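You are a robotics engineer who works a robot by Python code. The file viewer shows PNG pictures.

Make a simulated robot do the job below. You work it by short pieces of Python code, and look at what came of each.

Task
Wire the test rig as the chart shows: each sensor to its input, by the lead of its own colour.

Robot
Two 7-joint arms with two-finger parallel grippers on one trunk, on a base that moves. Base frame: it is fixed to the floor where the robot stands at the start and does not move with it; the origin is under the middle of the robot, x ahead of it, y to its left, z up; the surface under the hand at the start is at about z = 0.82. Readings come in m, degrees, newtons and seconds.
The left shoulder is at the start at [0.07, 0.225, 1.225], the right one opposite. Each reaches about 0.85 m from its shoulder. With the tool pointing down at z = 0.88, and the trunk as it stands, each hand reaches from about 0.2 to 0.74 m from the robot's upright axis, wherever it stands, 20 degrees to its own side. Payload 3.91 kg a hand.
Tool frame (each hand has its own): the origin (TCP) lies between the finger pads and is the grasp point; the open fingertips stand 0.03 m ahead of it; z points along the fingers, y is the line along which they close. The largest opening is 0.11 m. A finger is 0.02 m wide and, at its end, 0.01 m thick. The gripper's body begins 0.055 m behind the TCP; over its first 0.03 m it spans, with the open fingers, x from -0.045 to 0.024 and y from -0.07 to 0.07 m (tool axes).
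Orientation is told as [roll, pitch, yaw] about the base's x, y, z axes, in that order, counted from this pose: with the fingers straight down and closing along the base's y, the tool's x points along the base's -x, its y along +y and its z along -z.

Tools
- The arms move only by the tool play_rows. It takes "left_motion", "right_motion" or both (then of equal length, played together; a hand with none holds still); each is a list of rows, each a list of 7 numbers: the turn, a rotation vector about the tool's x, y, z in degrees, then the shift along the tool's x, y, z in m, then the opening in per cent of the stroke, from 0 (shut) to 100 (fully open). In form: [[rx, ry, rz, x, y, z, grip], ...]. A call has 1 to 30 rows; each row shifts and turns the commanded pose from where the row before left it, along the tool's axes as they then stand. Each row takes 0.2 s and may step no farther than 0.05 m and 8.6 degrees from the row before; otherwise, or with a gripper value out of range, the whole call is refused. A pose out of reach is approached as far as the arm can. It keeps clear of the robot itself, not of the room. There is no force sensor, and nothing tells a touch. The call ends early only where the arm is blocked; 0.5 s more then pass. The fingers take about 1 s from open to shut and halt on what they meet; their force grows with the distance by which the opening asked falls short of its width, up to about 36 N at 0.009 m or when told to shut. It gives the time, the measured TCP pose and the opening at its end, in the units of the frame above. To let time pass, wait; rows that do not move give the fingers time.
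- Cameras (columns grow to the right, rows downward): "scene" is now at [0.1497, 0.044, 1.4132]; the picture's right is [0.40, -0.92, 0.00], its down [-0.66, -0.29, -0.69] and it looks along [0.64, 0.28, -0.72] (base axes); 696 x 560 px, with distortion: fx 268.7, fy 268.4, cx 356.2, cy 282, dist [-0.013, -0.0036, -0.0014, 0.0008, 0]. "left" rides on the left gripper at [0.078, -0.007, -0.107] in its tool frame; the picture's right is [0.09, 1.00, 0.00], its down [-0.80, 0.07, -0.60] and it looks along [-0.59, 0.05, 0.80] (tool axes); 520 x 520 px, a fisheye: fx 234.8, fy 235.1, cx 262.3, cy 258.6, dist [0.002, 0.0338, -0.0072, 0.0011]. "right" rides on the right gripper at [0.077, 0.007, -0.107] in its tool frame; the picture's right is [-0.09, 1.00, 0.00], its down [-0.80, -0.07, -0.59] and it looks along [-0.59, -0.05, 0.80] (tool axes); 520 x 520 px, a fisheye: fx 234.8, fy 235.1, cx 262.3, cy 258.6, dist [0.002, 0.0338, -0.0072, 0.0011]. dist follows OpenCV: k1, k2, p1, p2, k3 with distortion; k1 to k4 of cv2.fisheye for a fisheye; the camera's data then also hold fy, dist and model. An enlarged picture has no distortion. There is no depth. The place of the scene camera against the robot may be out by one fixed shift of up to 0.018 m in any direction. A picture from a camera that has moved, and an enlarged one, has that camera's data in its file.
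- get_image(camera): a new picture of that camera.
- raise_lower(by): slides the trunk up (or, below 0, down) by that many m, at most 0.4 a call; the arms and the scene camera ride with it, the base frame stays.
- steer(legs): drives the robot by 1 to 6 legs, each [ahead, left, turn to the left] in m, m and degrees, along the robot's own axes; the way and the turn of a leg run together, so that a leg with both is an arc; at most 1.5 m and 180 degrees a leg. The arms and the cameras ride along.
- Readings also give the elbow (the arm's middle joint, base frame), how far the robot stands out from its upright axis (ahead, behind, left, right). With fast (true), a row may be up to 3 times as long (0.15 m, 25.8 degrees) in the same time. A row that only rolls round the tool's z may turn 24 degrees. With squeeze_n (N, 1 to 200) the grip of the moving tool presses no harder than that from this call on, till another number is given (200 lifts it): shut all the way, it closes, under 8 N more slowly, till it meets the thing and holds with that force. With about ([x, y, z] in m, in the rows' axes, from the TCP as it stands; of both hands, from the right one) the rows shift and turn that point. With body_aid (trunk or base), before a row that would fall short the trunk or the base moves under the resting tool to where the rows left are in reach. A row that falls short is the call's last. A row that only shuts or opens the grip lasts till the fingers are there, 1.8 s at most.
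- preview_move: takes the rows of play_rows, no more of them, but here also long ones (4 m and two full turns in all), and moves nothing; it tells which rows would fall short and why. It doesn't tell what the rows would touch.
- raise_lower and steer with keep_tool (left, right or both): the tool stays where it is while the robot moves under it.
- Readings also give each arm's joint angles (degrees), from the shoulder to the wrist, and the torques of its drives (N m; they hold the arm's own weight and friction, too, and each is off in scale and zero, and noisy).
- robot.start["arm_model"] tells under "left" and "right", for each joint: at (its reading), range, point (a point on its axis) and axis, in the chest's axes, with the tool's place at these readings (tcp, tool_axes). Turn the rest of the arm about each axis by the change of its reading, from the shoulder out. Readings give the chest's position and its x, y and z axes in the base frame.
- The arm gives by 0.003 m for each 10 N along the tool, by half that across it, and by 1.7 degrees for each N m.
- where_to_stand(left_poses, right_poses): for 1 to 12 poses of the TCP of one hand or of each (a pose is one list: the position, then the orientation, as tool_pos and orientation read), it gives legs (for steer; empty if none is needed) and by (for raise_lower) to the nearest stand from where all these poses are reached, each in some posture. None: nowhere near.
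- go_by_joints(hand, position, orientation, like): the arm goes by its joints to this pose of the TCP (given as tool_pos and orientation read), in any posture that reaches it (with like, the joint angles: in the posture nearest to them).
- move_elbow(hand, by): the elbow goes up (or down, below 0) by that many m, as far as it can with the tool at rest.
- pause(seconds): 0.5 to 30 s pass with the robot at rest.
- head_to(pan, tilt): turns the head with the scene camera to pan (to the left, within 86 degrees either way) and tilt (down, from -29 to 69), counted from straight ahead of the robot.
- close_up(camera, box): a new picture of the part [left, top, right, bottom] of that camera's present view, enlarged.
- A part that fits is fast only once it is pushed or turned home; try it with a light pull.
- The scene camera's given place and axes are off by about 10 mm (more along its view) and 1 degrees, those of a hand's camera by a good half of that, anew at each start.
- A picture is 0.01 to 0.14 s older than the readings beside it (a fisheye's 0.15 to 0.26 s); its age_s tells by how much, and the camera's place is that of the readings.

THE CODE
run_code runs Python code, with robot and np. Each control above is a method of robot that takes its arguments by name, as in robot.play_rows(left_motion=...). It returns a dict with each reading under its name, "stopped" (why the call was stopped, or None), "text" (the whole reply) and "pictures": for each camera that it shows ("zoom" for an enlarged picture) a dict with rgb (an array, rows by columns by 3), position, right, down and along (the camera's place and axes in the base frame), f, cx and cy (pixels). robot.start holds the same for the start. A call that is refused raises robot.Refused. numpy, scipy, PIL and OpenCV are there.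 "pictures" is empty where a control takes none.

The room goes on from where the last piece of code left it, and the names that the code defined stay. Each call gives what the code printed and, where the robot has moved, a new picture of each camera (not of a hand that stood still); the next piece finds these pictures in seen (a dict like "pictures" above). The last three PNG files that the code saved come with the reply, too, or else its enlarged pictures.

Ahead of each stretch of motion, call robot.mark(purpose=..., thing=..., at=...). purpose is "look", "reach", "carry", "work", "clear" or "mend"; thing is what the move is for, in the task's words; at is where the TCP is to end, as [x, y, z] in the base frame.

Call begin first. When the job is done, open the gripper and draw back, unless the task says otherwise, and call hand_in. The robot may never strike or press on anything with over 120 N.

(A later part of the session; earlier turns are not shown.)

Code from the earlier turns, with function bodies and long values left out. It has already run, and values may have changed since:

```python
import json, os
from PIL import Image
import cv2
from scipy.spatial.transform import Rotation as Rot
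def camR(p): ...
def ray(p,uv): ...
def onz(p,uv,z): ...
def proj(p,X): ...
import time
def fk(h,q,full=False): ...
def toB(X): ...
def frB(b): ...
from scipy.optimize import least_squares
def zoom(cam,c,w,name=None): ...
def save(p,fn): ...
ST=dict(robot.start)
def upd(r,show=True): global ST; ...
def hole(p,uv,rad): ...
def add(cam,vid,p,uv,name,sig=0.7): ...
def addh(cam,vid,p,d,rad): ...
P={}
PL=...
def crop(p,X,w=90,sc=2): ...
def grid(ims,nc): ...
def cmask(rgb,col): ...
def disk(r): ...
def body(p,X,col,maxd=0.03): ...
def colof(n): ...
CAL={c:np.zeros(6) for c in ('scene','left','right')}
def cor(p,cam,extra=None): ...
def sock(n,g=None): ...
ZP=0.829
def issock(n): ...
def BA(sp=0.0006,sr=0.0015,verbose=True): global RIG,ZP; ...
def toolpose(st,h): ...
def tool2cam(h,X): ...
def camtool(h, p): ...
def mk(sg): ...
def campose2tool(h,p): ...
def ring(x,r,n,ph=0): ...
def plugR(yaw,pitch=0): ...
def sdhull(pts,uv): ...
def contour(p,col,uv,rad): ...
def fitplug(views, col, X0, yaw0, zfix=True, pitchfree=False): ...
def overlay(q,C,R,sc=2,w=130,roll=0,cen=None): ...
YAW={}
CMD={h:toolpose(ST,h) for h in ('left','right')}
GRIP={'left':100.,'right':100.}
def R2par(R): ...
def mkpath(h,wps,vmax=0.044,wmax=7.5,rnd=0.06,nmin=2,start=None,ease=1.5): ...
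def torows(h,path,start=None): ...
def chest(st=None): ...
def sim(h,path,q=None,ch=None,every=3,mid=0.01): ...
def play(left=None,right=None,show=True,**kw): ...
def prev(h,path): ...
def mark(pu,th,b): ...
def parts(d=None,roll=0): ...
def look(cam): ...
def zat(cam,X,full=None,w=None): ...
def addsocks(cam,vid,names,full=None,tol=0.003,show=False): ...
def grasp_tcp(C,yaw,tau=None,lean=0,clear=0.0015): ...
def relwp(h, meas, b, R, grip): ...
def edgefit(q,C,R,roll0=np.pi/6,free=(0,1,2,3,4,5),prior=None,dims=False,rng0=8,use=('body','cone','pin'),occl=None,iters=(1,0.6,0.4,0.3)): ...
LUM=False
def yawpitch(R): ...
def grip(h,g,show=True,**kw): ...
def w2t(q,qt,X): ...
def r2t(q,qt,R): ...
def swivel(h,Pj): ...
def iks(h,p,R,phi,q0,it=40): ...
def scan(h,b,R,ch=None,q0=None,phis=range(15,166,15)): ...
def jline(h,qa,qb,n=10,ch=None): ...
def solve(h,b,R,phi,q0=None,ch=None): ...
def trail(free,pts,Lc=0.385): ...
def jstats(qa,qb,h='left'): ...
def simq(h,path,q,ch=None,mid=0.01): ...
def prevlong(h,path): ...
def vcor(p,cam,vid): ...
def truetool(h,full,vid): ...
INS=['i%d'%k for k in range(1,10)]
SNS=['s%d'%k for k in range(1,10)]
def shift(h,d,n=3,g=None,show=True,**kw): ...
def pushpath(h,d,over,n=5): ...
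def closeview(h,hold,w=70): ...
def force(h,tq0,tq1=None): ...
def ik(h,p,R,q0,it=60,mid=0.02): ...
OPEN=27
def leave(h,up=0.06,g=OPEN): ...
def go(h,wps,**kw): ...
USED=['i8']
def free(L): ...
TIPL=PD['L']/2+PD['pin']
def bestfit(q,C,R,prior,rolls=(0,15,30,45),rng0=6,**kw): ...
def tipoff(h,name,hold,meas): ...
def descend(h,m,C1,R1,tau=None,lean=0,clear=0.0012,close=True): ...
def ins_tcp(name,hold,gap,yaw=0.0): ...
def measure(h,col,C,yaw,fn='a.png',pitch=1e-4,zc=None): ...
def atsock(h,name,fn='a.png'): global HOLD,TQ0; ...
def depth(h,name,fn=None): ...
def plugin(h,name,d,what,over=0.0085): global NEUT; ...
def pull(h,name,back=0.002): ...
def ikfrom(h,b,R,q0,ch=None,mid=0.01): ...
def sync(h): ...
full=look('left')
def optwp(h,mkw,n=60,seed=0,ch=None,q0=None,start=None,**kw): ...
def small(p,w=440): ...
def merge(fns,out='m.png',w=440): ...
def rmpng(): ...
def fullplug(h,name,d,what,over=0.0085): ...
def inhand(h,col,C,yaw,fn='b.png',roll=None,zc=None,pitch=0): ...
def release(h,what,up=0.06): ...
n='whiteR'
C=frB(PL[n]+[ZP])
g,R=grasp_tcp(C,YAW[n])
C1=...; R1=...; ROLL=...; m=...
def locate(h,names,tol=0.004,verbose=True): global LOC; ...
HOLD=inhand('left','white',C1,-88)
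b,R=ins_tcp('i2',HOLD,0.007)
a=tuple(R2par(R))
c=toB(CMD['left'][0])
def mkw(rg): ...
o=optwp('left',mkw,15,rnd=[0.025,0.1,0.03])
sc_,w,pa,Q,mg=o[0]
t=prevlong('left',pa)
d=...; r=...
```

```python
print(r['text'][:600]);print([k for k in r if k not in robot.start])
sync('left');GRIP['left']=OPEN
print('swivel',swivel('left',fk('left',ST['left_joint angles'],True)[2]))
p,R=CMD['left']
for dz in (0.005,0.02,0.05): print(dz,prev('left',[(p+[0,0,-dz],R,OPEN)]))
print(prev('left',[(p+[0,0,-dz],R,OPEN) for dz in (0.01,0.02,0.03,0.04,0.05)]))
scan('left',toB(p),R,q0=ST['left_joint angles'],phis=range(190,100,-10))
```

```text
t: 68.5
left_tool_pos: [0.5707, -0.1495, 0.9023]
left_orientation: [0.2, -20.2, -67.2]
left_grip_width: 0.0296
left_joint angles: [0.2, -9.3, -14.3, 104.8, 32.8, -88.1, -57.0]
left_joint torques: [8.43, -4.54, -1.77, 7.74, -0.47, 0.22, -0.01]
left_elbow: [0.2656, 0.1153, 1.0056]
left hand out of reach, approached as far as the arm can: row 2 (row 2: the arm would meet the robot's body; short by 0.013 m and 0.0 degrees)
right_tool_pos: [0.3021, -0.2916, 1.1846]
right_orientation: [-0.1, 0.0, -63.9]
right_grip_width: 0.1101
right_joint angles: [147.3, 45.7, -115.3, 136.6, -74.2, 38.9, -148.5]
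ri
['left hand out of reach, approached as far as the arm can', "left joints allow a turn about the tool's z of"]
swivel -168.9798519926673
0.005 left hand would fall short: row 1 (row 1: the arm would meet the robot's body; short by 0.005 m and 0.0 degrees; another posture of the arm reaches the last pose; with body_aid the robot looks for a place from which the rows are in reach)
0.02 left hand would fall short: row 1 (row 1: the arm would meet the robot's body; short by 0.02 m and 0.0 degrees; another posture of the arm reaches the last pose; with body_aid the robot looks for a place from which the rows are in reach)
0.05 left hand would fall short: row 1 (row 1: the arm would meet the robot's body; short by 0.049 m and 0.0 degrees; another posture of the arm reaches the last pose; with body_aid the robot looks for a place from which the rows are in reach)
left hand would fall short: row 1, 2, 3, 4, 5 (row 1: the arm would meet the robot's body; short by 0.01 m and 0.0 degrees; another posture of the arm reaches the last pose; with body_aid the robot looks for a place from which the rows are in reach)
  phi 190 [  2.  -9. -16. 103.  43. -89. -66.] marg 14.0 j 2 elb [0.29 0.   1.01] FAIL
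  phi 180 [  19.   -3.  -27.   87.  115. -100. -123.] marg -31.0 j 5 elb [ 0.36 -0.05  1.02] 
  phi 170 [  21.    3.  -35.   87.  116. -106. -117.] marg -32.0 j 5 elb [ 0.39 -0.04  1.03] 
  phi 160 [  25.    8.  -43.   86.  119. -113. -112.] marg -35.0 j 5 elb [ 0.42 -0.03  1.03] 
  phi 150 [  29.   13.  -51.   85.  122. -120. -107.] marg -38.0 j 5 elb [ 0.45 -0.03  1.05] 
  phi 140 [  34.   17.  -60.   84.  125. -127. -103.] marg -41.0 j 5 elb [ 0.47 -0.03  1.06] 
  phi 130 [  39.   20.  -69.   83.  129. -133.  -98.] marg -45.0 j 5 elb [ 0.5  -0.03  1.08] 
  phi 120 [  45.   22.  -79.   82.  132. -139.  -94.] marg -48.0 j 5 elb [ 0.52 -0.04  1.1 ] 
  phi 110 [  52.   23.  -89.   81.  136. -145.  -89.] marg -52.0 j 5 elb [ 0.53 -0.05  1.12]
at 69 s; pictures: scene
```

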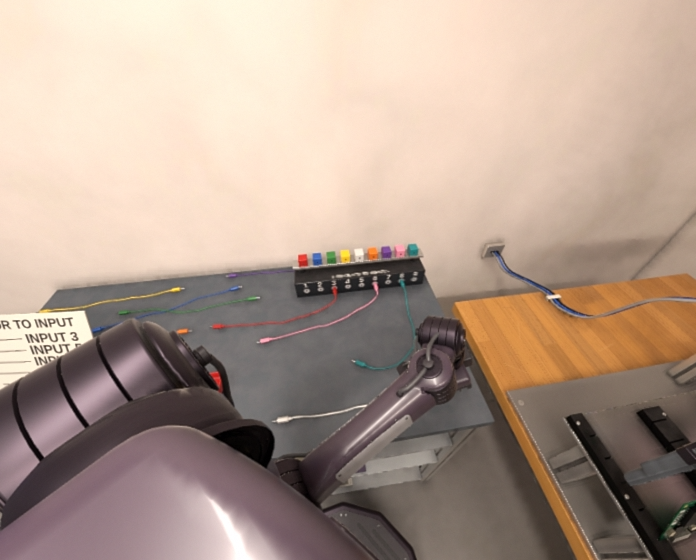

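```python
def play(left=None,right=None,show=True,**kw):
    ps={k:list(v) for k,v in (('left',left),('right',right)) if v}
    n=max(len(v) for v in ps.values())
    for v in ps.values(): v+= [v[-1]]*(n-len(v))
    for i in range(0,n,30):
        a={h+'_motion':torows(h,v[i:i+30]) for h,v in ps.items()}
        r=robot.play_rows(**a,**kw)
        for h,v in ps.items(): e=v[min(i+30,n)-1];CMD[h]=(e[0],e[1]);GRIP[h]=e[2]
        upd(r,show if len(ps)==1 or not show else 'both')
        short=[k+': '+str(r[k]) for k in r if 'out of reach' in k or 'short' in k]
        for h in ps:
            p,R=toolpose(ST,h)
            if show: print('  ',h,'meas-cmd mm',(toB(p-CMD[h][0])*1000).round(1))
        if r['stopped'] or short:
            for h in ps: sync(h);GRIP[h]=0. if GRIP[h]==0 and ST[h+'_grip_width']<0.013 else ST[h+'_grip_width']/0.0011
            raise RuntimeError(f"motion ended early: {r['stopped']} {short}")
    return r
def manifold(h,q,sgn,n=14,step=12):
    q=np.array(q,float);p,R=fk(h,q);c_,Rc=chest();d0=None
    for i in range(n):
        for k in range(4):
            pp,RR,Pj,A=fk(h,q,True);J=np.r_[np.cross(A,pp-Pj).T,0.3*A.T];nv=np.linalg.svd(J)[2][-1]
            nv*=np.sign(nv[4])*sgn if d0 is None else np.sign(nv@d0);d0=nv
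            e=np.r_[p-pp,0.3*Rot.from_matrix(R@RR.T).as_rotvec()];q=q+nv*step/4+np.degrees(np.linalg.pinv(J)@e)
        print(sgn,q.round(),toB(c_+Rc@fk(h,q,True)[2][3]).round(3))
manifold('left',ST['left_joint angles'],-1,14,15);manifold('left',ST['left_joint angles'],1,5,15)
p,R=CMD['left']
for d_ in ([0.02,0,0],[0,0.02,0],[0,-0.02,0],[0,0,0.02]): print(d_,prev('left',[(p+frB(d_),R,OPEN)])[:90])
```

```text
-1 [ -1.  -9. -12. 106.  21. -88. -48.] [0.28  0.013 1.004]
-1 [ -2. -10. -10. 106.  10. -88. -39.] [0.278 0.015 1.004]
-1 [ -2. -10.  -7. 106.  -2. -88. -30.] [0.276 0.015 1.004]
-1 [ -2. -11.  -5. 106. -14. -88. -21.] [0.276 0.013 1.004]
-1 [ -1. -11.  -2. 105. -25. -88. -11.] [0.277 0.009 1.005]
-1 [  0. -11.   1. 104. -37. -88.  -2.] [0.28  0.004 1.006]
-1 [  2. -12.   3. 103. -48. -88.   7.] [ 0.285 -0.003  1.006]
-1 [  4. -12.   5. 101. -59. -88.  17.] [ 0.292 -0.011  1.008]
-1 [  6. -12.   6. 100. -70. -88.  26.] [ 0.3   -0.019  1.009]
-1 [  9. -11.   7.  97. -81. -88.  36.] [ 0.31  -0.027  1.011]
-1 [ 11. -10.   7.  95. -90. -87.  47.] [ 0.323 -0.032  1.013]
-1 [ 13.  -5.   3.  94. -96. -83.  58.] [ 0.348 -0.027  1.013]
-1 [ 15.   3.  -5.  94. -94. -76.  64.] [ 0.383 -0.01   1.015]
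-1 [ 17.  10. -13.  95. -91. -68.  70.] [0.418 0.006 1.023]
1 [  2.  -9. -16. 104.  44. -88. -66.] [0.288 0.002 1.005]
1 [  4. -10. -18. 102.  56. -88. -76.] [ 0.292 -0.006  1.007]
1 [  6. -10. -19. 100.  67. -88. -86.] [ 0.297 -0.016  1.009]
1 [  8. -11. -19.  98.  77. -88. -96.] [ 0.3   -0.028  1.012]
1 [  10.  -12.  -18.   96.   87.  -88. -106.] [ 0.302 -0.041  1.016]
[0.02, 0, 0] left hand would fall short: row 1 (row 1: the arm would meet the robot's body; short by 0.
[0, 0.02, 0] every row is in reach
[0, -0.02, 0] left hand would fall short: row 1 (row 1: the arm would meet the robot's body; short by 0.
[0, 0, 0.02] every row is in reach
at 69 s; pictures: scene
```

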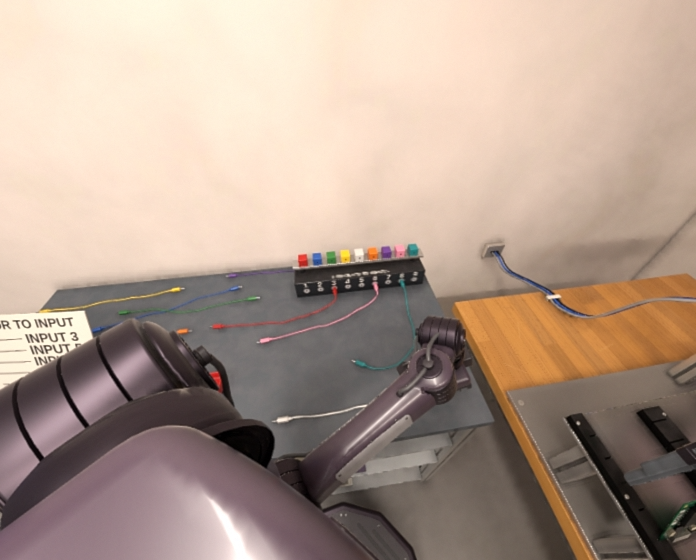

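```python
Hn=(np.array([-0.0035,0,0.03]),np.array([[-0.94,0,0],[0,1,0],[0.342,0,1]]),0)
b,R=ins_tcp('i2',Hn,0.007);a=tuple(R2par(R));c=toB(CMD['left'][0]);dz=np.array([0,0,0.05])
ok=[]
for tau1,lean1 in ((20,0),(30,0),(30,10),(30,-10)):
  for m2 in ([0.54,-0.2,1.0],[0.58,-0.2,0.98]):
    for y2,tau2,lean2 in ((-60,35,0),(-45,40,0),(-60,40,-15),(-60,35,15)):
        w=[(c+[0,0.005,0.05],(-88,tau1,lean1),0),(m2+dz,(y2,tau2,lean2),0),(b+dz+[-0.07,0.0,0.03],a,0),(b+dz,a,0)]
        pa=mkpath('left',w,rnd=[0.025,0.1,0.03]);t=prevlong('left',pa)
        print(tau1,lean1,m2,y2,tau2,lean2,t[:75])
```

```text
20 0 [0.54, -0.2, 1.0] -60 35 0 left hand would fall short: row 12 (row 12: the arm would meet the robot's 
20 0 [0.54, -0.2, 1.0] -45 40 0 left hand would fall short: row 14 (row 14: the arm would meet the robot's 
20 0 [0.54, -0.2, 1.0] -60 40 -15 left hand would fall short: row 13 (row 13: the arm would meet the robot's 
20 0 [0.54, -0.2, 1.0] -60 35 15 left hand would fall short: row 11 (row 11: the arm would meet the robot's 
20 0 [0.58, -0.2, 0.98] -60 35 0 left hand would fall short: row 12 (row 12: the arm would meet the robot's 
20 0 [0.58, -0.2, 0.98] -45 40 0 left hand would fall short: row 14 (row 14: the arm would meet the robot's 
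20 0 [0.58, -0.2, 0.98] -60 40 -15 left hand would fall short: row 13 (row 13: the arm would meet the robot's 
20 0 [0.58, -0.2, 0.98] -60 35 15 left hand would fall short: row 12 (row 12: the arm would meet the robot's 
30 0 [0.54, -0.2, 1.0] -60 35 0 left hand would fall short: row 1, 2, 7, 8, 9, 10, 11, 12, 13, 14, 15 (row 
30 0 [0.54, -0.2, 1.0] -45 40 0 left hand would fall short: row 1, 2, 11 (row 1: the arm would meet the rob
30 0 [0.54, -0.2, 1.0] -60 40 -15 left hand would fall short: row 1, 2, 3, 11 (row 1: the arm would meet the 
30 0 [0.54, -0.2, 1.0] -60 35 15 left hand would fall short: row 1, 2, 7 (row 1: the arm would meet the robo
30 0 [0.58, -0.2, 0.98] -60 35 0 left hand would fall short: row 1, 2, 9 (row 1: the arm would meet the robo
30 0 [0.58, -0.2, 0.98] -45 40 0 left hand would fall short: row 1, 2, 3, 11 (row 1: the arm would meet the 
30 0 [0.58, -0.2, 0.98] -60 40 -15 left hand would fall short: row 1, 2, 3, 12 (row 1: the arm would meet the 
30 0 [0.58, -0.2, 0.98] -60 35 15 left hand would fall short: row 1, 2, 9 (row 1: the arm would meet the robo
30 10 [0.54, -0.2, 1.0] -60 35 0 left hand would fall short: row 13 (row 13: the arm would meet the robot's 
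30 10 [0.54, -0.2, 1.0] -45 40 0 every row is in reach
30 10 [0.54, -0.2, 1.0] -60 40 -15 left hand would fall short: row 13 (row 13: the arm would meet the robot's 
30 10 [0.54, -0.2, 1.0] -60 35 15 every row is in reach
30 10 [0.58, -0.2, 0.98] -60 35 0 every row is in reach
30 10 [0.58, -0.2, 0.98] -45 40 0 every row is in reach
30 10 [0.58, -0.2, 0.98] -60 40 -15 every row is in reach
30 10 [0.58, -0.2, 0.98] -60 35 15 every row is in reach
30 -10 [0.54, -0.2, 1.0] -60 35 0 left hand would fall short: row 1, 2, 3, 9 (row 1: the arm would meet the r
30 -10 [0.54, -0.2, 1.0] -45 40 0 left hand would fall short: row 1, 2, 3, 13 (row 1: the arm would meet the 
30 -10 [0.54, -0.2, 1.0] -60 40 -15 left hand would fall short: row 1, 2, 3 (row 1: the arm would meet the robo
30 -10 [0.54, -0.2, 1.0] -60 35 15 left hand would fall short: row 1, 2, 3, 8 (row 1: the arm would meet the r
30 -10 [0.58, -0.2, 0.98] -60 35 0 left hand would fall short: row 1, 2, 3, 11 (row 1: the arm would meet the 
30 -10 [0.58, -0.2, 0.98] -45 40 0 left hand would fall short: row 1, 2, 3 (row 1: the arm would meet the robo
30 -10 [0.58, -0.2, 0.98] -60 40 -15 left hand would fall short: row 1, 2, 3, 13 (row 1: the arm would meet the 
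30 -10 [0.58, -0.2, 0.98] -60 35 15 left hand would fall short: row 1, 2, 3, 9 (row 1: the arm would meet the r
at 69 s; pictures: scene
```

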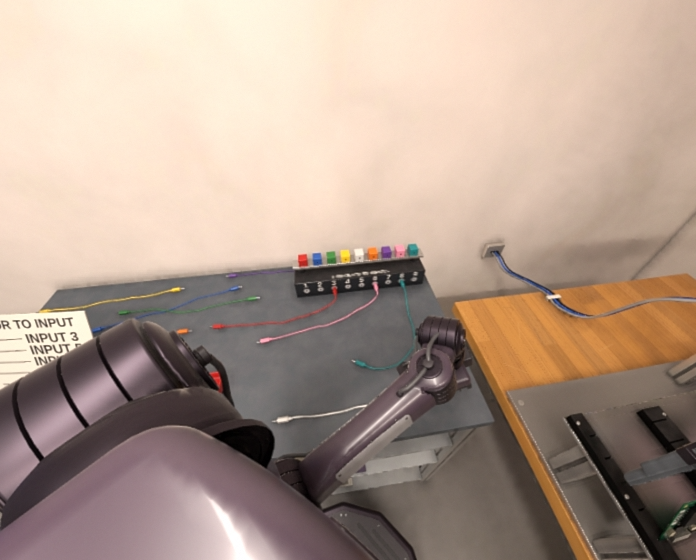

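```python
r=upd(robot.raise_lower(by=-0.0495));sync('left');sync('right')
time.sleep(0.6);m,C1,R1,ROLL,q=measure('left','white',C1,-88)
g,R=grasp_tcp(C1,yawpitch(R1)[0],clear=0.0012);print('want-true mm',(g-toB(m[0]))*1000)
```

```text
t 69.7 stopped None
  left B [ 0.479  -0.3438  0.8535] ori [  0.4    -20.3    -88.1846] w 0.0296 q [0.2, -9.1, -14.5, 105.0, 33.2, -88.2, -57.2] elb [0.2864 0.0126 0.9567]
  robot B [ 0.099  -0.0283] -51.2 chest z 1.2507
locate [] res None corr [-0.  -0.  -0.  -0.5 -0.  -0.8]
plug [ 0.4775 -0.3589  0.8254] [-90.1   0. ] roll 27 med 0.72 140 24 | free z [ 0.4774 -0.359   0.8253] [-89.7   0.4] 0.75
tool z true/read/cam/cmd [0.8531 0.8535 0.8526 0.8531]
want-true mm [-1.994  -1.2012 -0.9021]
at 70 s; pictures: scene, right, left, a.png
```

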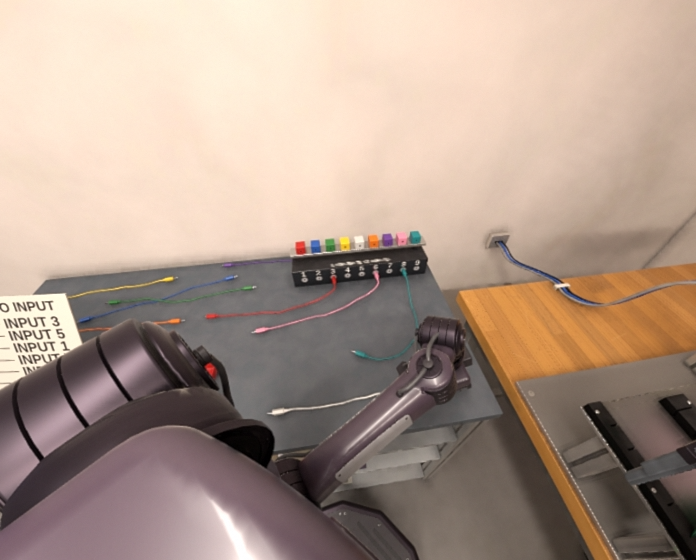

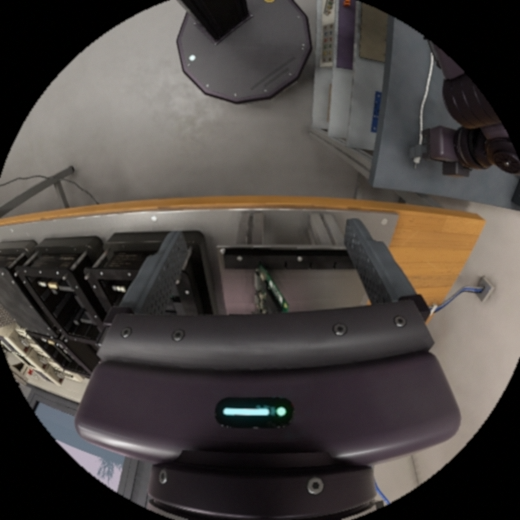

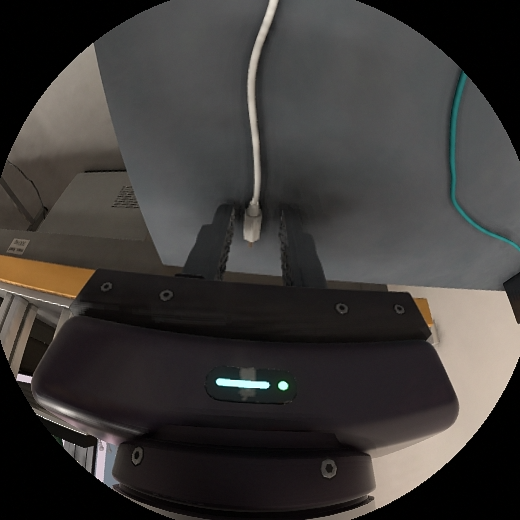

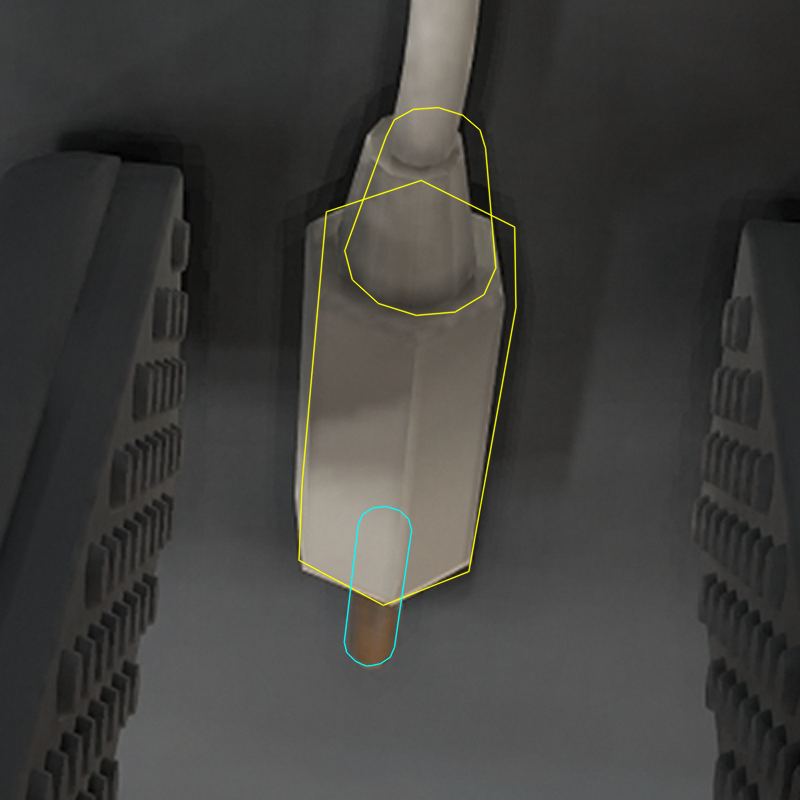

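```python
def inhand(h,col,C,yaw=None,fn='b.png',roll=None,zc=None,pitch=0,mprev=None):
    global LUM
    time.sleep(0.6);m=locate(h,free(INS)+free(SNS))
    z=zat(h,C,LOC['full']);q=cor(z,h,CAL[h]+LOC['x']);LUM=col=='white'
    ct=m[1].T@(C-m[0]);ct[1]=-0.0001;X=m[0]+m[1]@ct;X[2]=ZP if zc is None else zc
    y=R2par(m[1])[0];R0p=plugR(np.radians(y),np.radians(pitch));out=[]
    for s_ in (-0.002,0,0.002):
        for r0 in (21,39):
            out.append(edgefit(q,X+R0p[:,0]*s_,R0p,np.radians(r0),prior=[.003,.001,1e-6,.1,1e-4,.02],rng0=7))
    C2,R2,ro,inf=min(out,key=lambda o:o[3]['med']+25/o[3]['n'])
    print('plug',toB(C2),np.round(yawpitch(R2),1),'roll',round(np.degrees(ro)),'med',round(inf['med'],2),inf['n'],inf['npin'],'tool z',np.round([m[0][2],ST[h+'_tool_pos'][2],campose2tool(h,LOC['full'])[0][2],CMD[h][0][2]],4))
    save(overlay(q,C2,R2,2,200,ro),fn)
    H=(m[1].T@(C2-m[0]),m[1].T@R2,ro);print('hold',H[0],H[1][:,0],'tip',H[0]+H[1][:,0]*TIPL);return H
r=grip('left',0)
HOLD=inhand('left','white',C1)
b,R=ins_tcp('i2',HOLD,0.007);a=tuple(R2par(R));c=toB(CMD['left'][0])
for m2,a2 in (([0.58,-0.2,0.98],(-45,40,0)),([0.58,-0.2,0.98],(-60,35,15)),([0.54,-0.2,1.0],(-60,35,15))):
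    w=[(c+[0,0.005,0.05],(-88,30,10),0),(m2,a2,0),(b+[-0.07,0.0,0.03],a,0),(b,a,0)]
    pa=mkpath('left',w,rnd=[0.025,0.1,0.03]);t=prevlong('left',pa);print(t)
    if 'every row' in t: break
sim('left',pa,every=3)
print([round(float(min(toB(p+R_@[x,0,0.03])[2] for x in (-.01,.01))),4) for p,R_,g_ in pa[:4]])
```

```text
t 70.5 stopped None
  left B [ 0.4778 -0.3437  0.8535] ori [  0.2    -20.3    -88.1846] w 0.0105 q [0.2, -9.1, -14.5, 104.8, 33.2, -88.2, -57.2] elb [0.2864 0.0126 0.9567]
  robot B [ 0.099  -0.0283] -51.2 chest z 1.2507
locate [] res None corr [-0.  -0.  -0.  -1.   0.  -1.2]
plug [ 0.4796 -0.3606  0.8254] [-88.7   0. ] roll 18 med 0.48 183 20 tool z [0.8528 0.8535 0.8521 0.8531]
hold [-0.0057  0.      0.0313] [-0.9393 -0.0129  0.3429] tip [-0.0298 -0.0003  0.0401]
left hand would fall short: row 14 (row 14: the arm would meet the robot's body; short by 0.031 m and 7.0 degrees; another posture of the arm reaches the last pose; with body_aid the robot looks for a place from which the rows are in reach)
left hand would fall short: row 11 (row 11: the arm would meet the robot's body; short by 0.009 m and 3.0 degrees; another posture of the arm reaches the last pose; with body_aid the robot looks for a place from which the rows are in reach)
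left hand would fall short: row 10 (row 10: the arm would meet the robot's body; short by 0.03 m and 8.0 degrees; another posture of the arm reaches the last pose; with body_aid the robot looks for a place from which the rows are in reach)
2 [ 0.483 -0.331  0.907] [ -6.  -5. -18. 118.  34. -81. -57.] elb [0.28 0.05 0.95] 0.0
5 [ 0.53  -0.233  0.971] [ -6.  27. -26. 136.  52. -89. -34.] elb [0.41 0.15 0.98] 0.0
8 [ 0.591 -0.165  0.973] [ -7.  39. -20. 135.  62. -96. -21.] elb [0.45 0.18 1.02] 0.0
11 [ 0.656 -0.116  0.943] [  -7.   34.   -8.  123.   66. -101.  -19.] elb [0.43 0.17 1.  ] 0.0
14 [ 0.725 -0.069  0.909] [  -1.   25.    6.  107.   65. -101.  -18.] elb [0.42 0.13 0.98] 0.0
17 [ 0.799 -0.063  0.877] [ 14.  14.  20.  88.  60. -88. -30.] elb [0.43 0.04 0.98] 0.0
[0.8275, 0.8456, 0.8764, 0.9016]
at 71 s; pictures: scene, left, b.png
```

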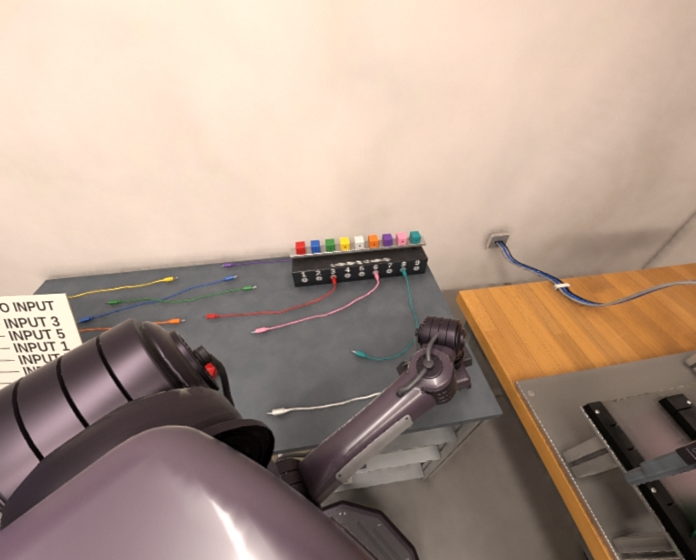

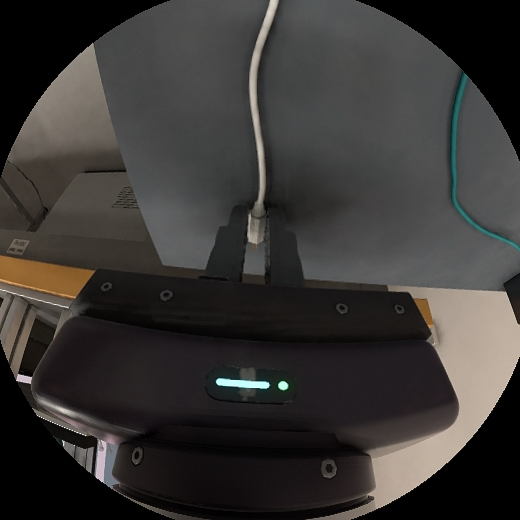

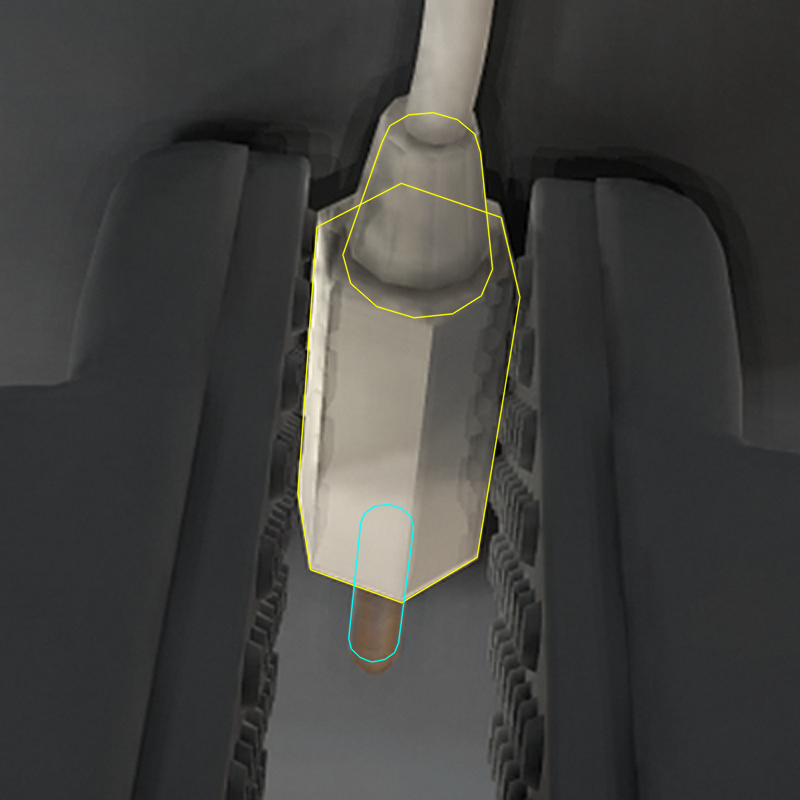

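```python
def inhand(h,col,C,yaw=None,fn='b.png',zc=None,p0=0.):
    global LUM
    time.sleep(0.6);m=locate(h,free(INS)+free(SNS))
    z=zat(h,C,LOC['full']);q=cor(z,h,CAL[h]+LOC['x']);LUM=col=='white'
    ct=m[1].T@(C-m[0]);ct[1]=-0.0001;X=m[0]+m[1]@ct;z0=ZP if zc is None else zc;X[2]=z0
    y=R2par(m[1])[0];out=[]
    for s_,pt in ((-0.0015,0),(0.0015,0),(0,0),(0,3),(0,-3)):
        for r0 in (21,39):
            R0p=plugR(np.radians(y),np.radians(pt+p0))
            out.append(edgefit(q,X+plugR(np.radians(y))[:,0]*s_,R0p,np.radians(r0),prior=[.003,.001,1e-6,.12,.06,.02],rng0=7))
    C2,R2,ro,inf=min(out,key=lambda o:o[3]['med']+25/o[3]['n'])
    for it in range(3):
        pt=np.radians(yawpitch(R2)[1]-p0);zt=z0+0.012*abs(np.sin(pt));dr=C2-q['position'];C2=q['position']+dr*(zt-q['position'][2])/dr[2]
        C2,R2,ro,inf=edgefit(q,C2,R2,ro,prior=[.002,.001,1e-6,.1,.04,.02],rng0=4,iters=(1,0.6))
    print('plug',toB(C2),np.round(yawpitch(R2),1),'roll',round(np.degrees(ro)),'med',round(inf['med'],2),inf['n'],inf['npin'],'tool z',np.round([m[0][2],ST[h+'_tool_pos'][2],campose2tool(h,LOC['full'])[0][2],CMD[h][0][2]],4))
    save(overlay(q,C2,R2,2,200,ro),fn)
    H=(m[1].T@(C2-m[0]),m[1].T@R2,ro);print('hold',H[0],H[1][:,0],'tip',H[0]+H[1][:,0]*TIPL);return H
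HOLD=inhand('left','white',C1)
b,R=ins_tcp('i2',HOLD,0.007);a=tuple(R2par(R));c=toB(CMD['left'][0]);print(b,a)
GOOD=[];rg=np.random.default_rng(3)
for i in range(40):
    w=[(c+[0,0.005,0.05],(-88,rg.uniform(22,35),rg.uniform(4,14)),0),([rg.uniform(.56,.64),rg.uniform(-.2,-.12),0.98],(rg.uniform(-60,-25),rg.uniform(30,50),rg.uniform(-5,20)),0),(b+[-0.07,0.0,0.03],(a[0],rg.uniform(24,36),rg.uniform(0,10)),0),(b,a,0)]
    pa=mkpath('left',w,rnd=[0.025,0.1,0.03]);t=prevlong('left',pa)
    if 'every row' in t:
        q_,e,mg,ez,Q=simq('left',pa,np.array(ST['left_joint angles']));GOOD.append((w,pa));print(len(GOOD)-1,[np.round(x[1]).tolist() for x in w[:3]],np.round(w[1][0],2),q_.round(),round(ez,2))
```

```text
locate [] res None corr [-0.  -0.  -0.  -1.   0.  -1.2]
plug [ 0.4795 -0.3593  0.826 ] [-88.4   2.9] roll 20 med 0.31 215 26 tool z [0.8528 0.8535 0.8521 0.8531]
hold [-0.0047 -0.0001  0.0303] [-0.9556 -0.0068  0.2946] tip [-0.0292 -0.0002  0.0378]
[ 0.8018 -0.0626  0.8768] (np.float64(0.48133325193416), np.float64(17.132584028276714), np.float64(6.383251483762155e-08))
0 [[-88.0, 23.0, 8.0], [-39.0, 45.0, 19.0], [0.0, 27.0, 6.0]] [ 0.6  -0.17  0.98] [ 15.  16.  19.  86.  58. -91. -28.] 0.95
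1 [[-88.0, 26.0, 11.0], [-31.0, 43.0, 12.0], [0.0, 34.0, 4.0]] [ 0.62 -0.18  0.98] [ 14.  16.  20.  87.  52. -91. -23.] 0.95
2 [[-88.0, 32.0, 12.0], [-57.0, 34.0, 0.0], [0.0, 34.0, 1.0]] [ 0.56 -0.17  0.98] [ 15.  16.  20.  86.  56. -91. -26.] 0.95
3 [[-88.0, 26.0, 9.0], [-35.0, 34.0, 9.0], [0.0, 32.0, 1.0]] [ 0.63 -0.12  0.98] [ 15.  16.  20.  86.  56. -91. -26.] 0.95
4 [[-88.0, 24.0, 9.0], [-46.0, 30.0, 8.0], [0.0, 26.0, 7.0]] [ 0.6  -0.14  0.98] [ 15.  16.  20.  86.  55. -91. -26.] 0.95
5 [[-88.0, 27.0, 11.0], [-42.0, 38.0, 12.0], [0.0, 28.0, 2.0]] [ 0.57 -0.19  0.98] [ 15.  16.  19.  86.  57. -91. -27.] 0.95
6 [[-88.0, 24.0, 12.0], [-60.0, 31.0, 5.0], [0.0, 34.0, 2.0]] [ 0.64 -0.16  0.98] [ 15.  16.  19.  86.  57. -91. -27.] 0.95
7 [[-88.0, 31.0, 8.0], [-49.0, 37.0, 14.0], [0.0, 30.0, 8.0]] [ 0.58 -0.14  0.98] [ 15.  16.  20.  86.  56. -91. -27.] 0.95
8 [[-88.0, 31.0, 10.0], [-36.0, 41.0, 9.0], [0.0, 32.0, 3.0]] [ 0.61 -0.13  0.98] [ 15.  16.  20.  86.  55. -91. -25.] 0.95
9 [[-88.0, 27.0, 8.0], [-30.0, 48.0, 19.0], [0.0, 26.0, 1.0]] [ 0.62 -0.19  0.98] [ 15.  16.  19.  86.  58. -91. -28.] 0.95
10 [[-88.0, 22.0, 12.0], [-40.0, 36.0, 17.0], [0.0, 27.0, 5.0]] [ 0.59 -0.17  0.98] [ 15.  16.  19.  85.  59. -91. -29.] 0.95
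11 [[-88.0, 31.0, 11.0], [-37.0, 37.0, 11.0], [0.0, 31.0, 7.0]] [ 0.6  -0.15  0.98] [ 15.  16.  20.  86.  56. -91. -26.] 0.95
12 [[-88.0, 29.0, 7.0], [-53.0, 33.0, -5.0], [0.0, 34.0, 10.0]] [ 0.59 -0.13  0.98] [ 15.  16.  20.  86.  55. -91. -25.] 0.95
13 [[-88.0, 33.0, 12.0], [-39.0, 41.0, -0.0], [0.0, 30.0, 9.0]] [ 0.63 -0.16  0.98] [ 15.  16.  20.  86.  55. -91. -26.] 0.95
14 [[-88.0, 27.0, 9.0], [-58.0, 34.0, 17.0], [0.0, 30.0, 7.0]] [ 0.63 -0.14  0.98] [ 15.  16.  20.  86.  55. -91. -26.] 0.95
15 [[-88.0, 26.0, 7.0], [-39.0, 45.0, 2.0], [0.0, 28.0, 8.0]] [ 0.57 -0.18  0.98] [ 15.  16.  20.  86.  56. -91. -27.] 0.95
at 71 s; pictures: scene, b.png
```

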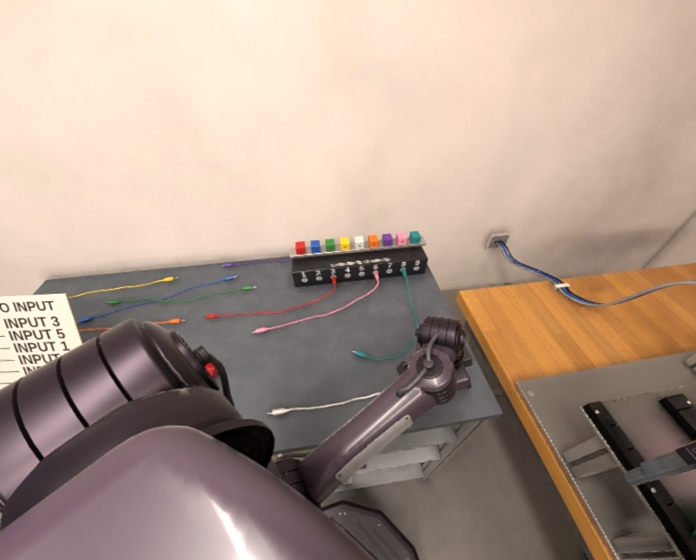

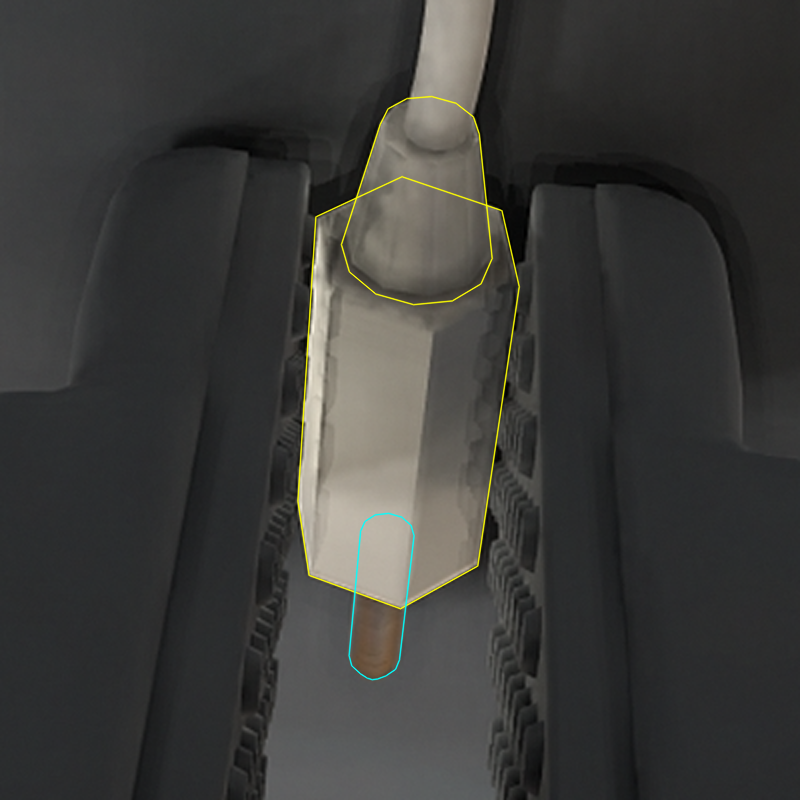

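```python
m=locate('left',[],verbose=False);Cw=m[0]+m[1]@HOLD[0];Rw=m[1]@HOLD[1]
z=zat('right',Cw);save(overlay(cor(z,'right'),Cw,Rw,3,90,HOLD[2]),'c.png')
w,pa=GOOD[4]
mark('carry','white lead, plug to input 2',b)
r=play(left=pa);d=atsock('left','i2');merge(['c.png','a.png'],w=600)
```

```text
t 75.2 stopped None
  left B [ 0.8016 -0.0628  0.8764] ori [ -0.1    -17.       0.6154] w 0.0105 q [11.0, 14.8, 23.0, 91.2, 35.8, -92.3, -8.4] elb [0.4269 0.0561 0.9699]
  robot B [ 0.099  -0.0283] -51.2 chest z 1.2503
   left meas-cmd mm [-0.3 -0.2 -0.4]
locate ['i1', 'i2', 'i4', 'i5', 'i7', 's6'] res [0.2 0.3 0.1 0.1 0.1 1.2] corr [ 0.4  0.4 -0.5 -0.4 -0.4  0.2]
in-hand tip change mm [-0.06 -0.09  0.02] 0.7 22
i2 tip-socket mm [-6.87 -0.66 -1.39] axis yaw,pitch [ 0.3  -0.36] meas-cmd [ 0.3 -0.8 -1.1]
at 75 s; pictures: scene, left, m.png
```

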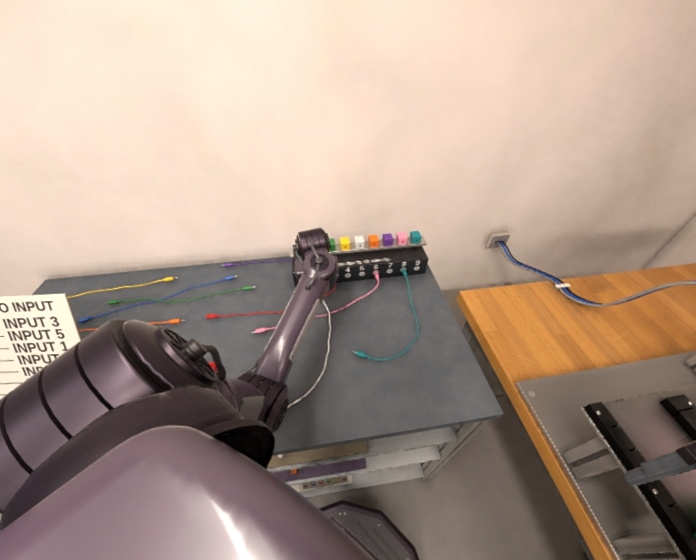

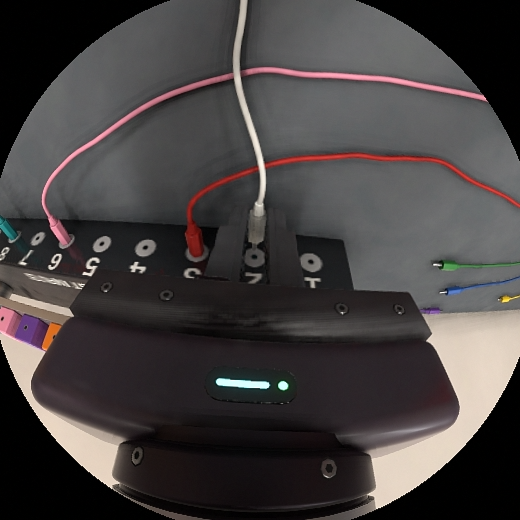

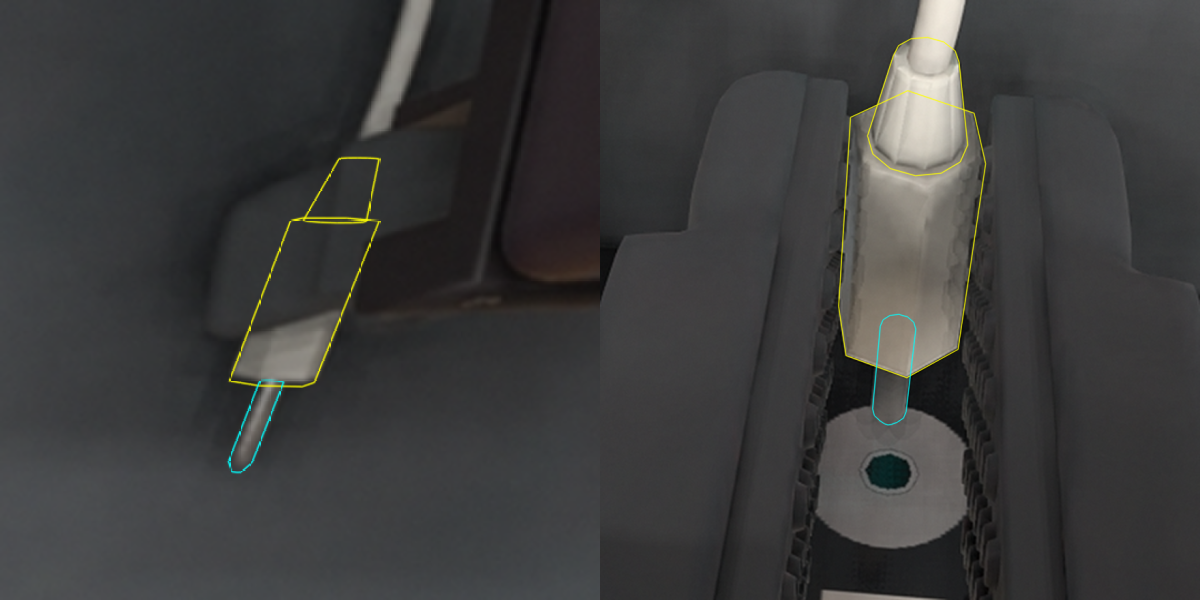

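```python
fullplug('left','i2',d,'white plug into input 2');print(ST['left_joint angles'])
```

```text
i2 tip-socket mm [ 3.35  0.09 -0.17] axis yaw,pitch [ 0.22 -0.38] meas-cmd [-1.3 -0.6 -1.3]
   F [1.6 0.3 0.4] n 5
i2 tip-socket mm [14.53 -0.   -0.46] axis yaw,pitch [ 0.26 -1.27] meas-cmd [-7.1 -0.8 -1. ]
   F [15.1 -0.9  0.5] n 5
i2 tip-socket mm [14.64 -0.04 -0.43] axis yaw,pitch [ 0.26 -0.12] meas-cmd [ 2.4 -0.8 -1.7]
   F [-4.7  0.9  0.5] n 5
SEATED i2
[14.6, 15.4, 24.4, 86.7, 34.1, -90.7, -9.2]
at 78 s; pictures: scene, left, m.png
```

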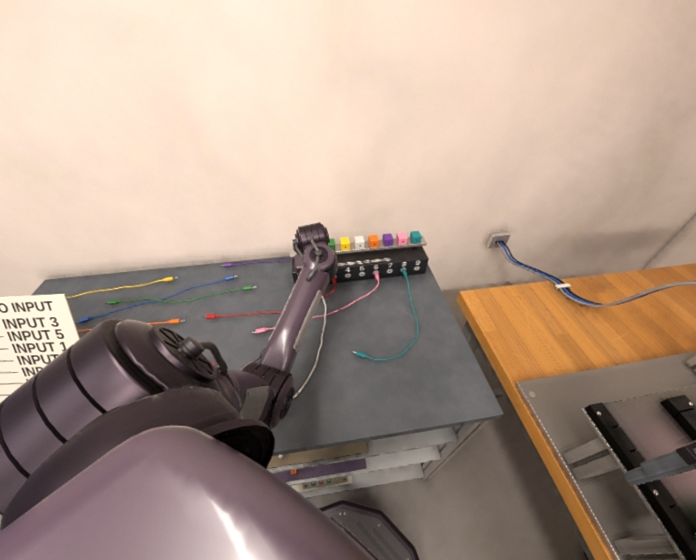

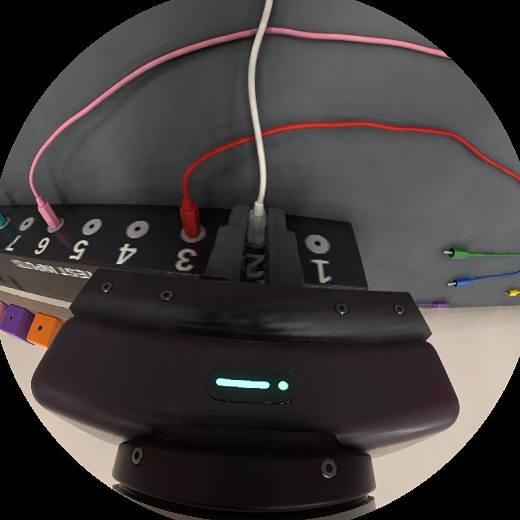

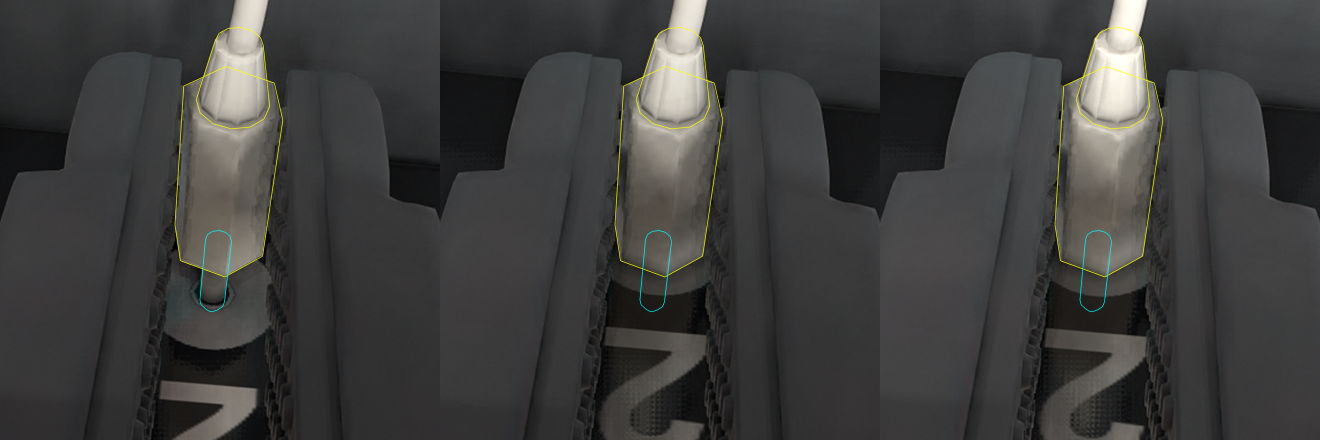

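```python
ims=[];WB={}
for cam in ('scene','right'):
    z=zat(cam,P['wall']);WB[cam]=z;q=cor(z,cam);im=crop(q,P['wall'],140,2).copy();ims.append(im)
    print(cam,proj(q,P['wall']).round(),proj(q,P['wallbox']).round(),toB(q['position']))
print(toB(P['wall']),toB(P['wallbox']))
save(np.hstack(ims),'a.png')
```

```text
scene [349. 280.] [397. 227.] [ 0.2338 -0.0921  1.4311]
right [244. 245.] [280. 283.] [ 0.1803 -0.2972  1.2418]
[ 1.0455 -0.7496  0.7546] [ 1.0231 -0.7504  0.8148]
at 78 s; pictures: a.png
```

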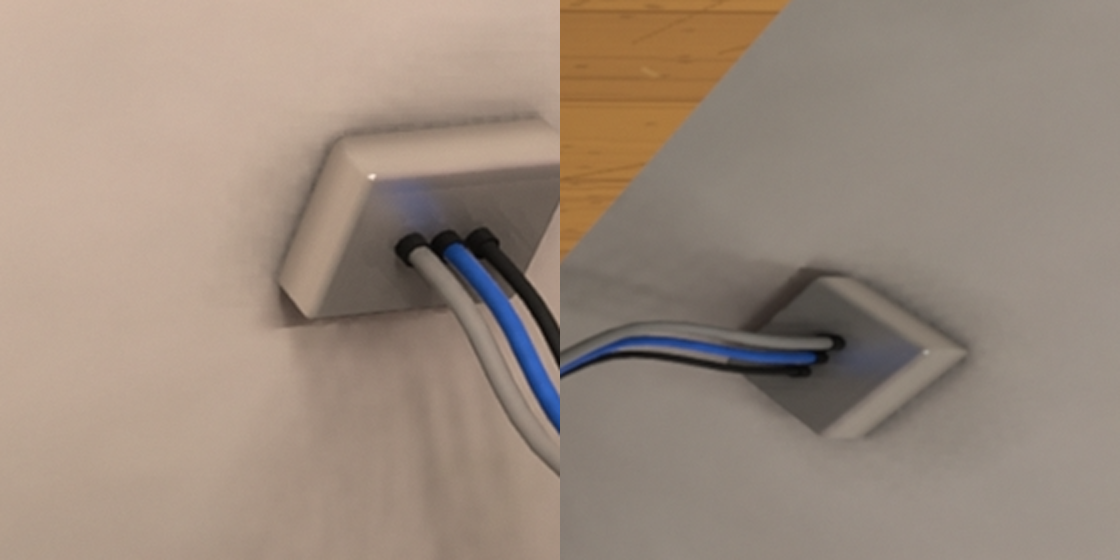

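```python
q7=vcor(full,'left','l7');u=proj(q7,P['wall']);print(u,proj(q7,P['wallbox']))
x0,y0=0,200
im=cv2.resize(full['rgb'][y0:y0+60,x0:x0+60],None,fx=8,fy=8,interpolation=cv2.INTER_CUBIC)
for X in (P['wall'],P['wallbox']): cv2.drawMarker(im,tuple(np.round((proj(q7,X)-[x0,y0]+0.5)*8).astype(int)),(255,0,0),cv2.MARKER_CROSS,9)
save(im,'a.png')
qt=camtool('left',look('left'))
for uv in [(97,268),(418,294),(70,315),(431,338)]: print(uv,onz(qt,uv,-0.055))
for uv in [(33,380),(459,410),(72,322),(425,345)]:
    d=ray(qt,uv);print(uv,qt['position']+d*(0.024-qt['position'][0])/d[0])
n='greenR';C=frB(PL[n]+[ZP]);g,R=grasp_tcp(C,YAW[n]);a=(YAW[n],20,0)
w=[leave('left',0.07),([0.80,0.06,0.96],(-45,22,0),OPEN),(g+[0,0,0.08],a,OPEN),(g+[0,0,0.05],a,OPEN)]
pa=mkpath('left',w+[(g,a,OPEN)],rnd=[0.025,0.08,0.02,0.0]);sim('left',pa,every=4);print(prevlong('left',pa))
```

```text
[ 43.3021 221.9529] [ 24.8762 236.1492]
(97, 268) [ 0.0224 -0.0559 -0.055 ]
(418, 294) [ 0.0216  0.0605 -0.055 ]
(70, 315) [-0.0109 -0.0884 -0.055 ]
(431, 338) [-0.0089  0.0902 -0.055 ]
(33, 380) [ 0.024  -0.0512 -0.0981]
(459, 410) [ 0.024   0.0507 -0.0995]
(72, 322) [ 0.024  -0.0495 -0.0794]
(425, 345) [ 0.024   0.0486 -0.0788]
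3 [ 0.812 -0.029  0.951] [  13.   17.   31.   98.   28. -101.  -21.] elb [0.44 0.06 0.98] 0.0
7 [0.809 0.051 0.956] [  21.   10.   58.  100.   12. -106.  -60.] elb [0.44 0.01 0.98] 0.0
11 [0.839 0.132 0.943] [  30.   23.   72.   79.   -3. -111.  -90.] elb [0.51 0.04 1.02] 0.0
15 [0.864 0.178 0.862] [  28.   36.   77.   51.  -10. -100. -104.] elb [0.54 0.09 1.05] 0.0
16 [0.864 0.178 0.852] [  28.   36.   77.   49.  -10.  -98. -104.] elb [0.54 0.09 1.05] 0.0
left hand would fall short: row 4, 5, 6, 7, 8, 9, 10, 11, 12, 13, 14 (row 4: the arm would meet the robot's body; short by 0.018 m and 7.0 degrees; another posture of the arm reaches the last pose; with body_aid the robot looks for a place from which the rows are in reach)
at 78 s; pictures: scene, a.png
```

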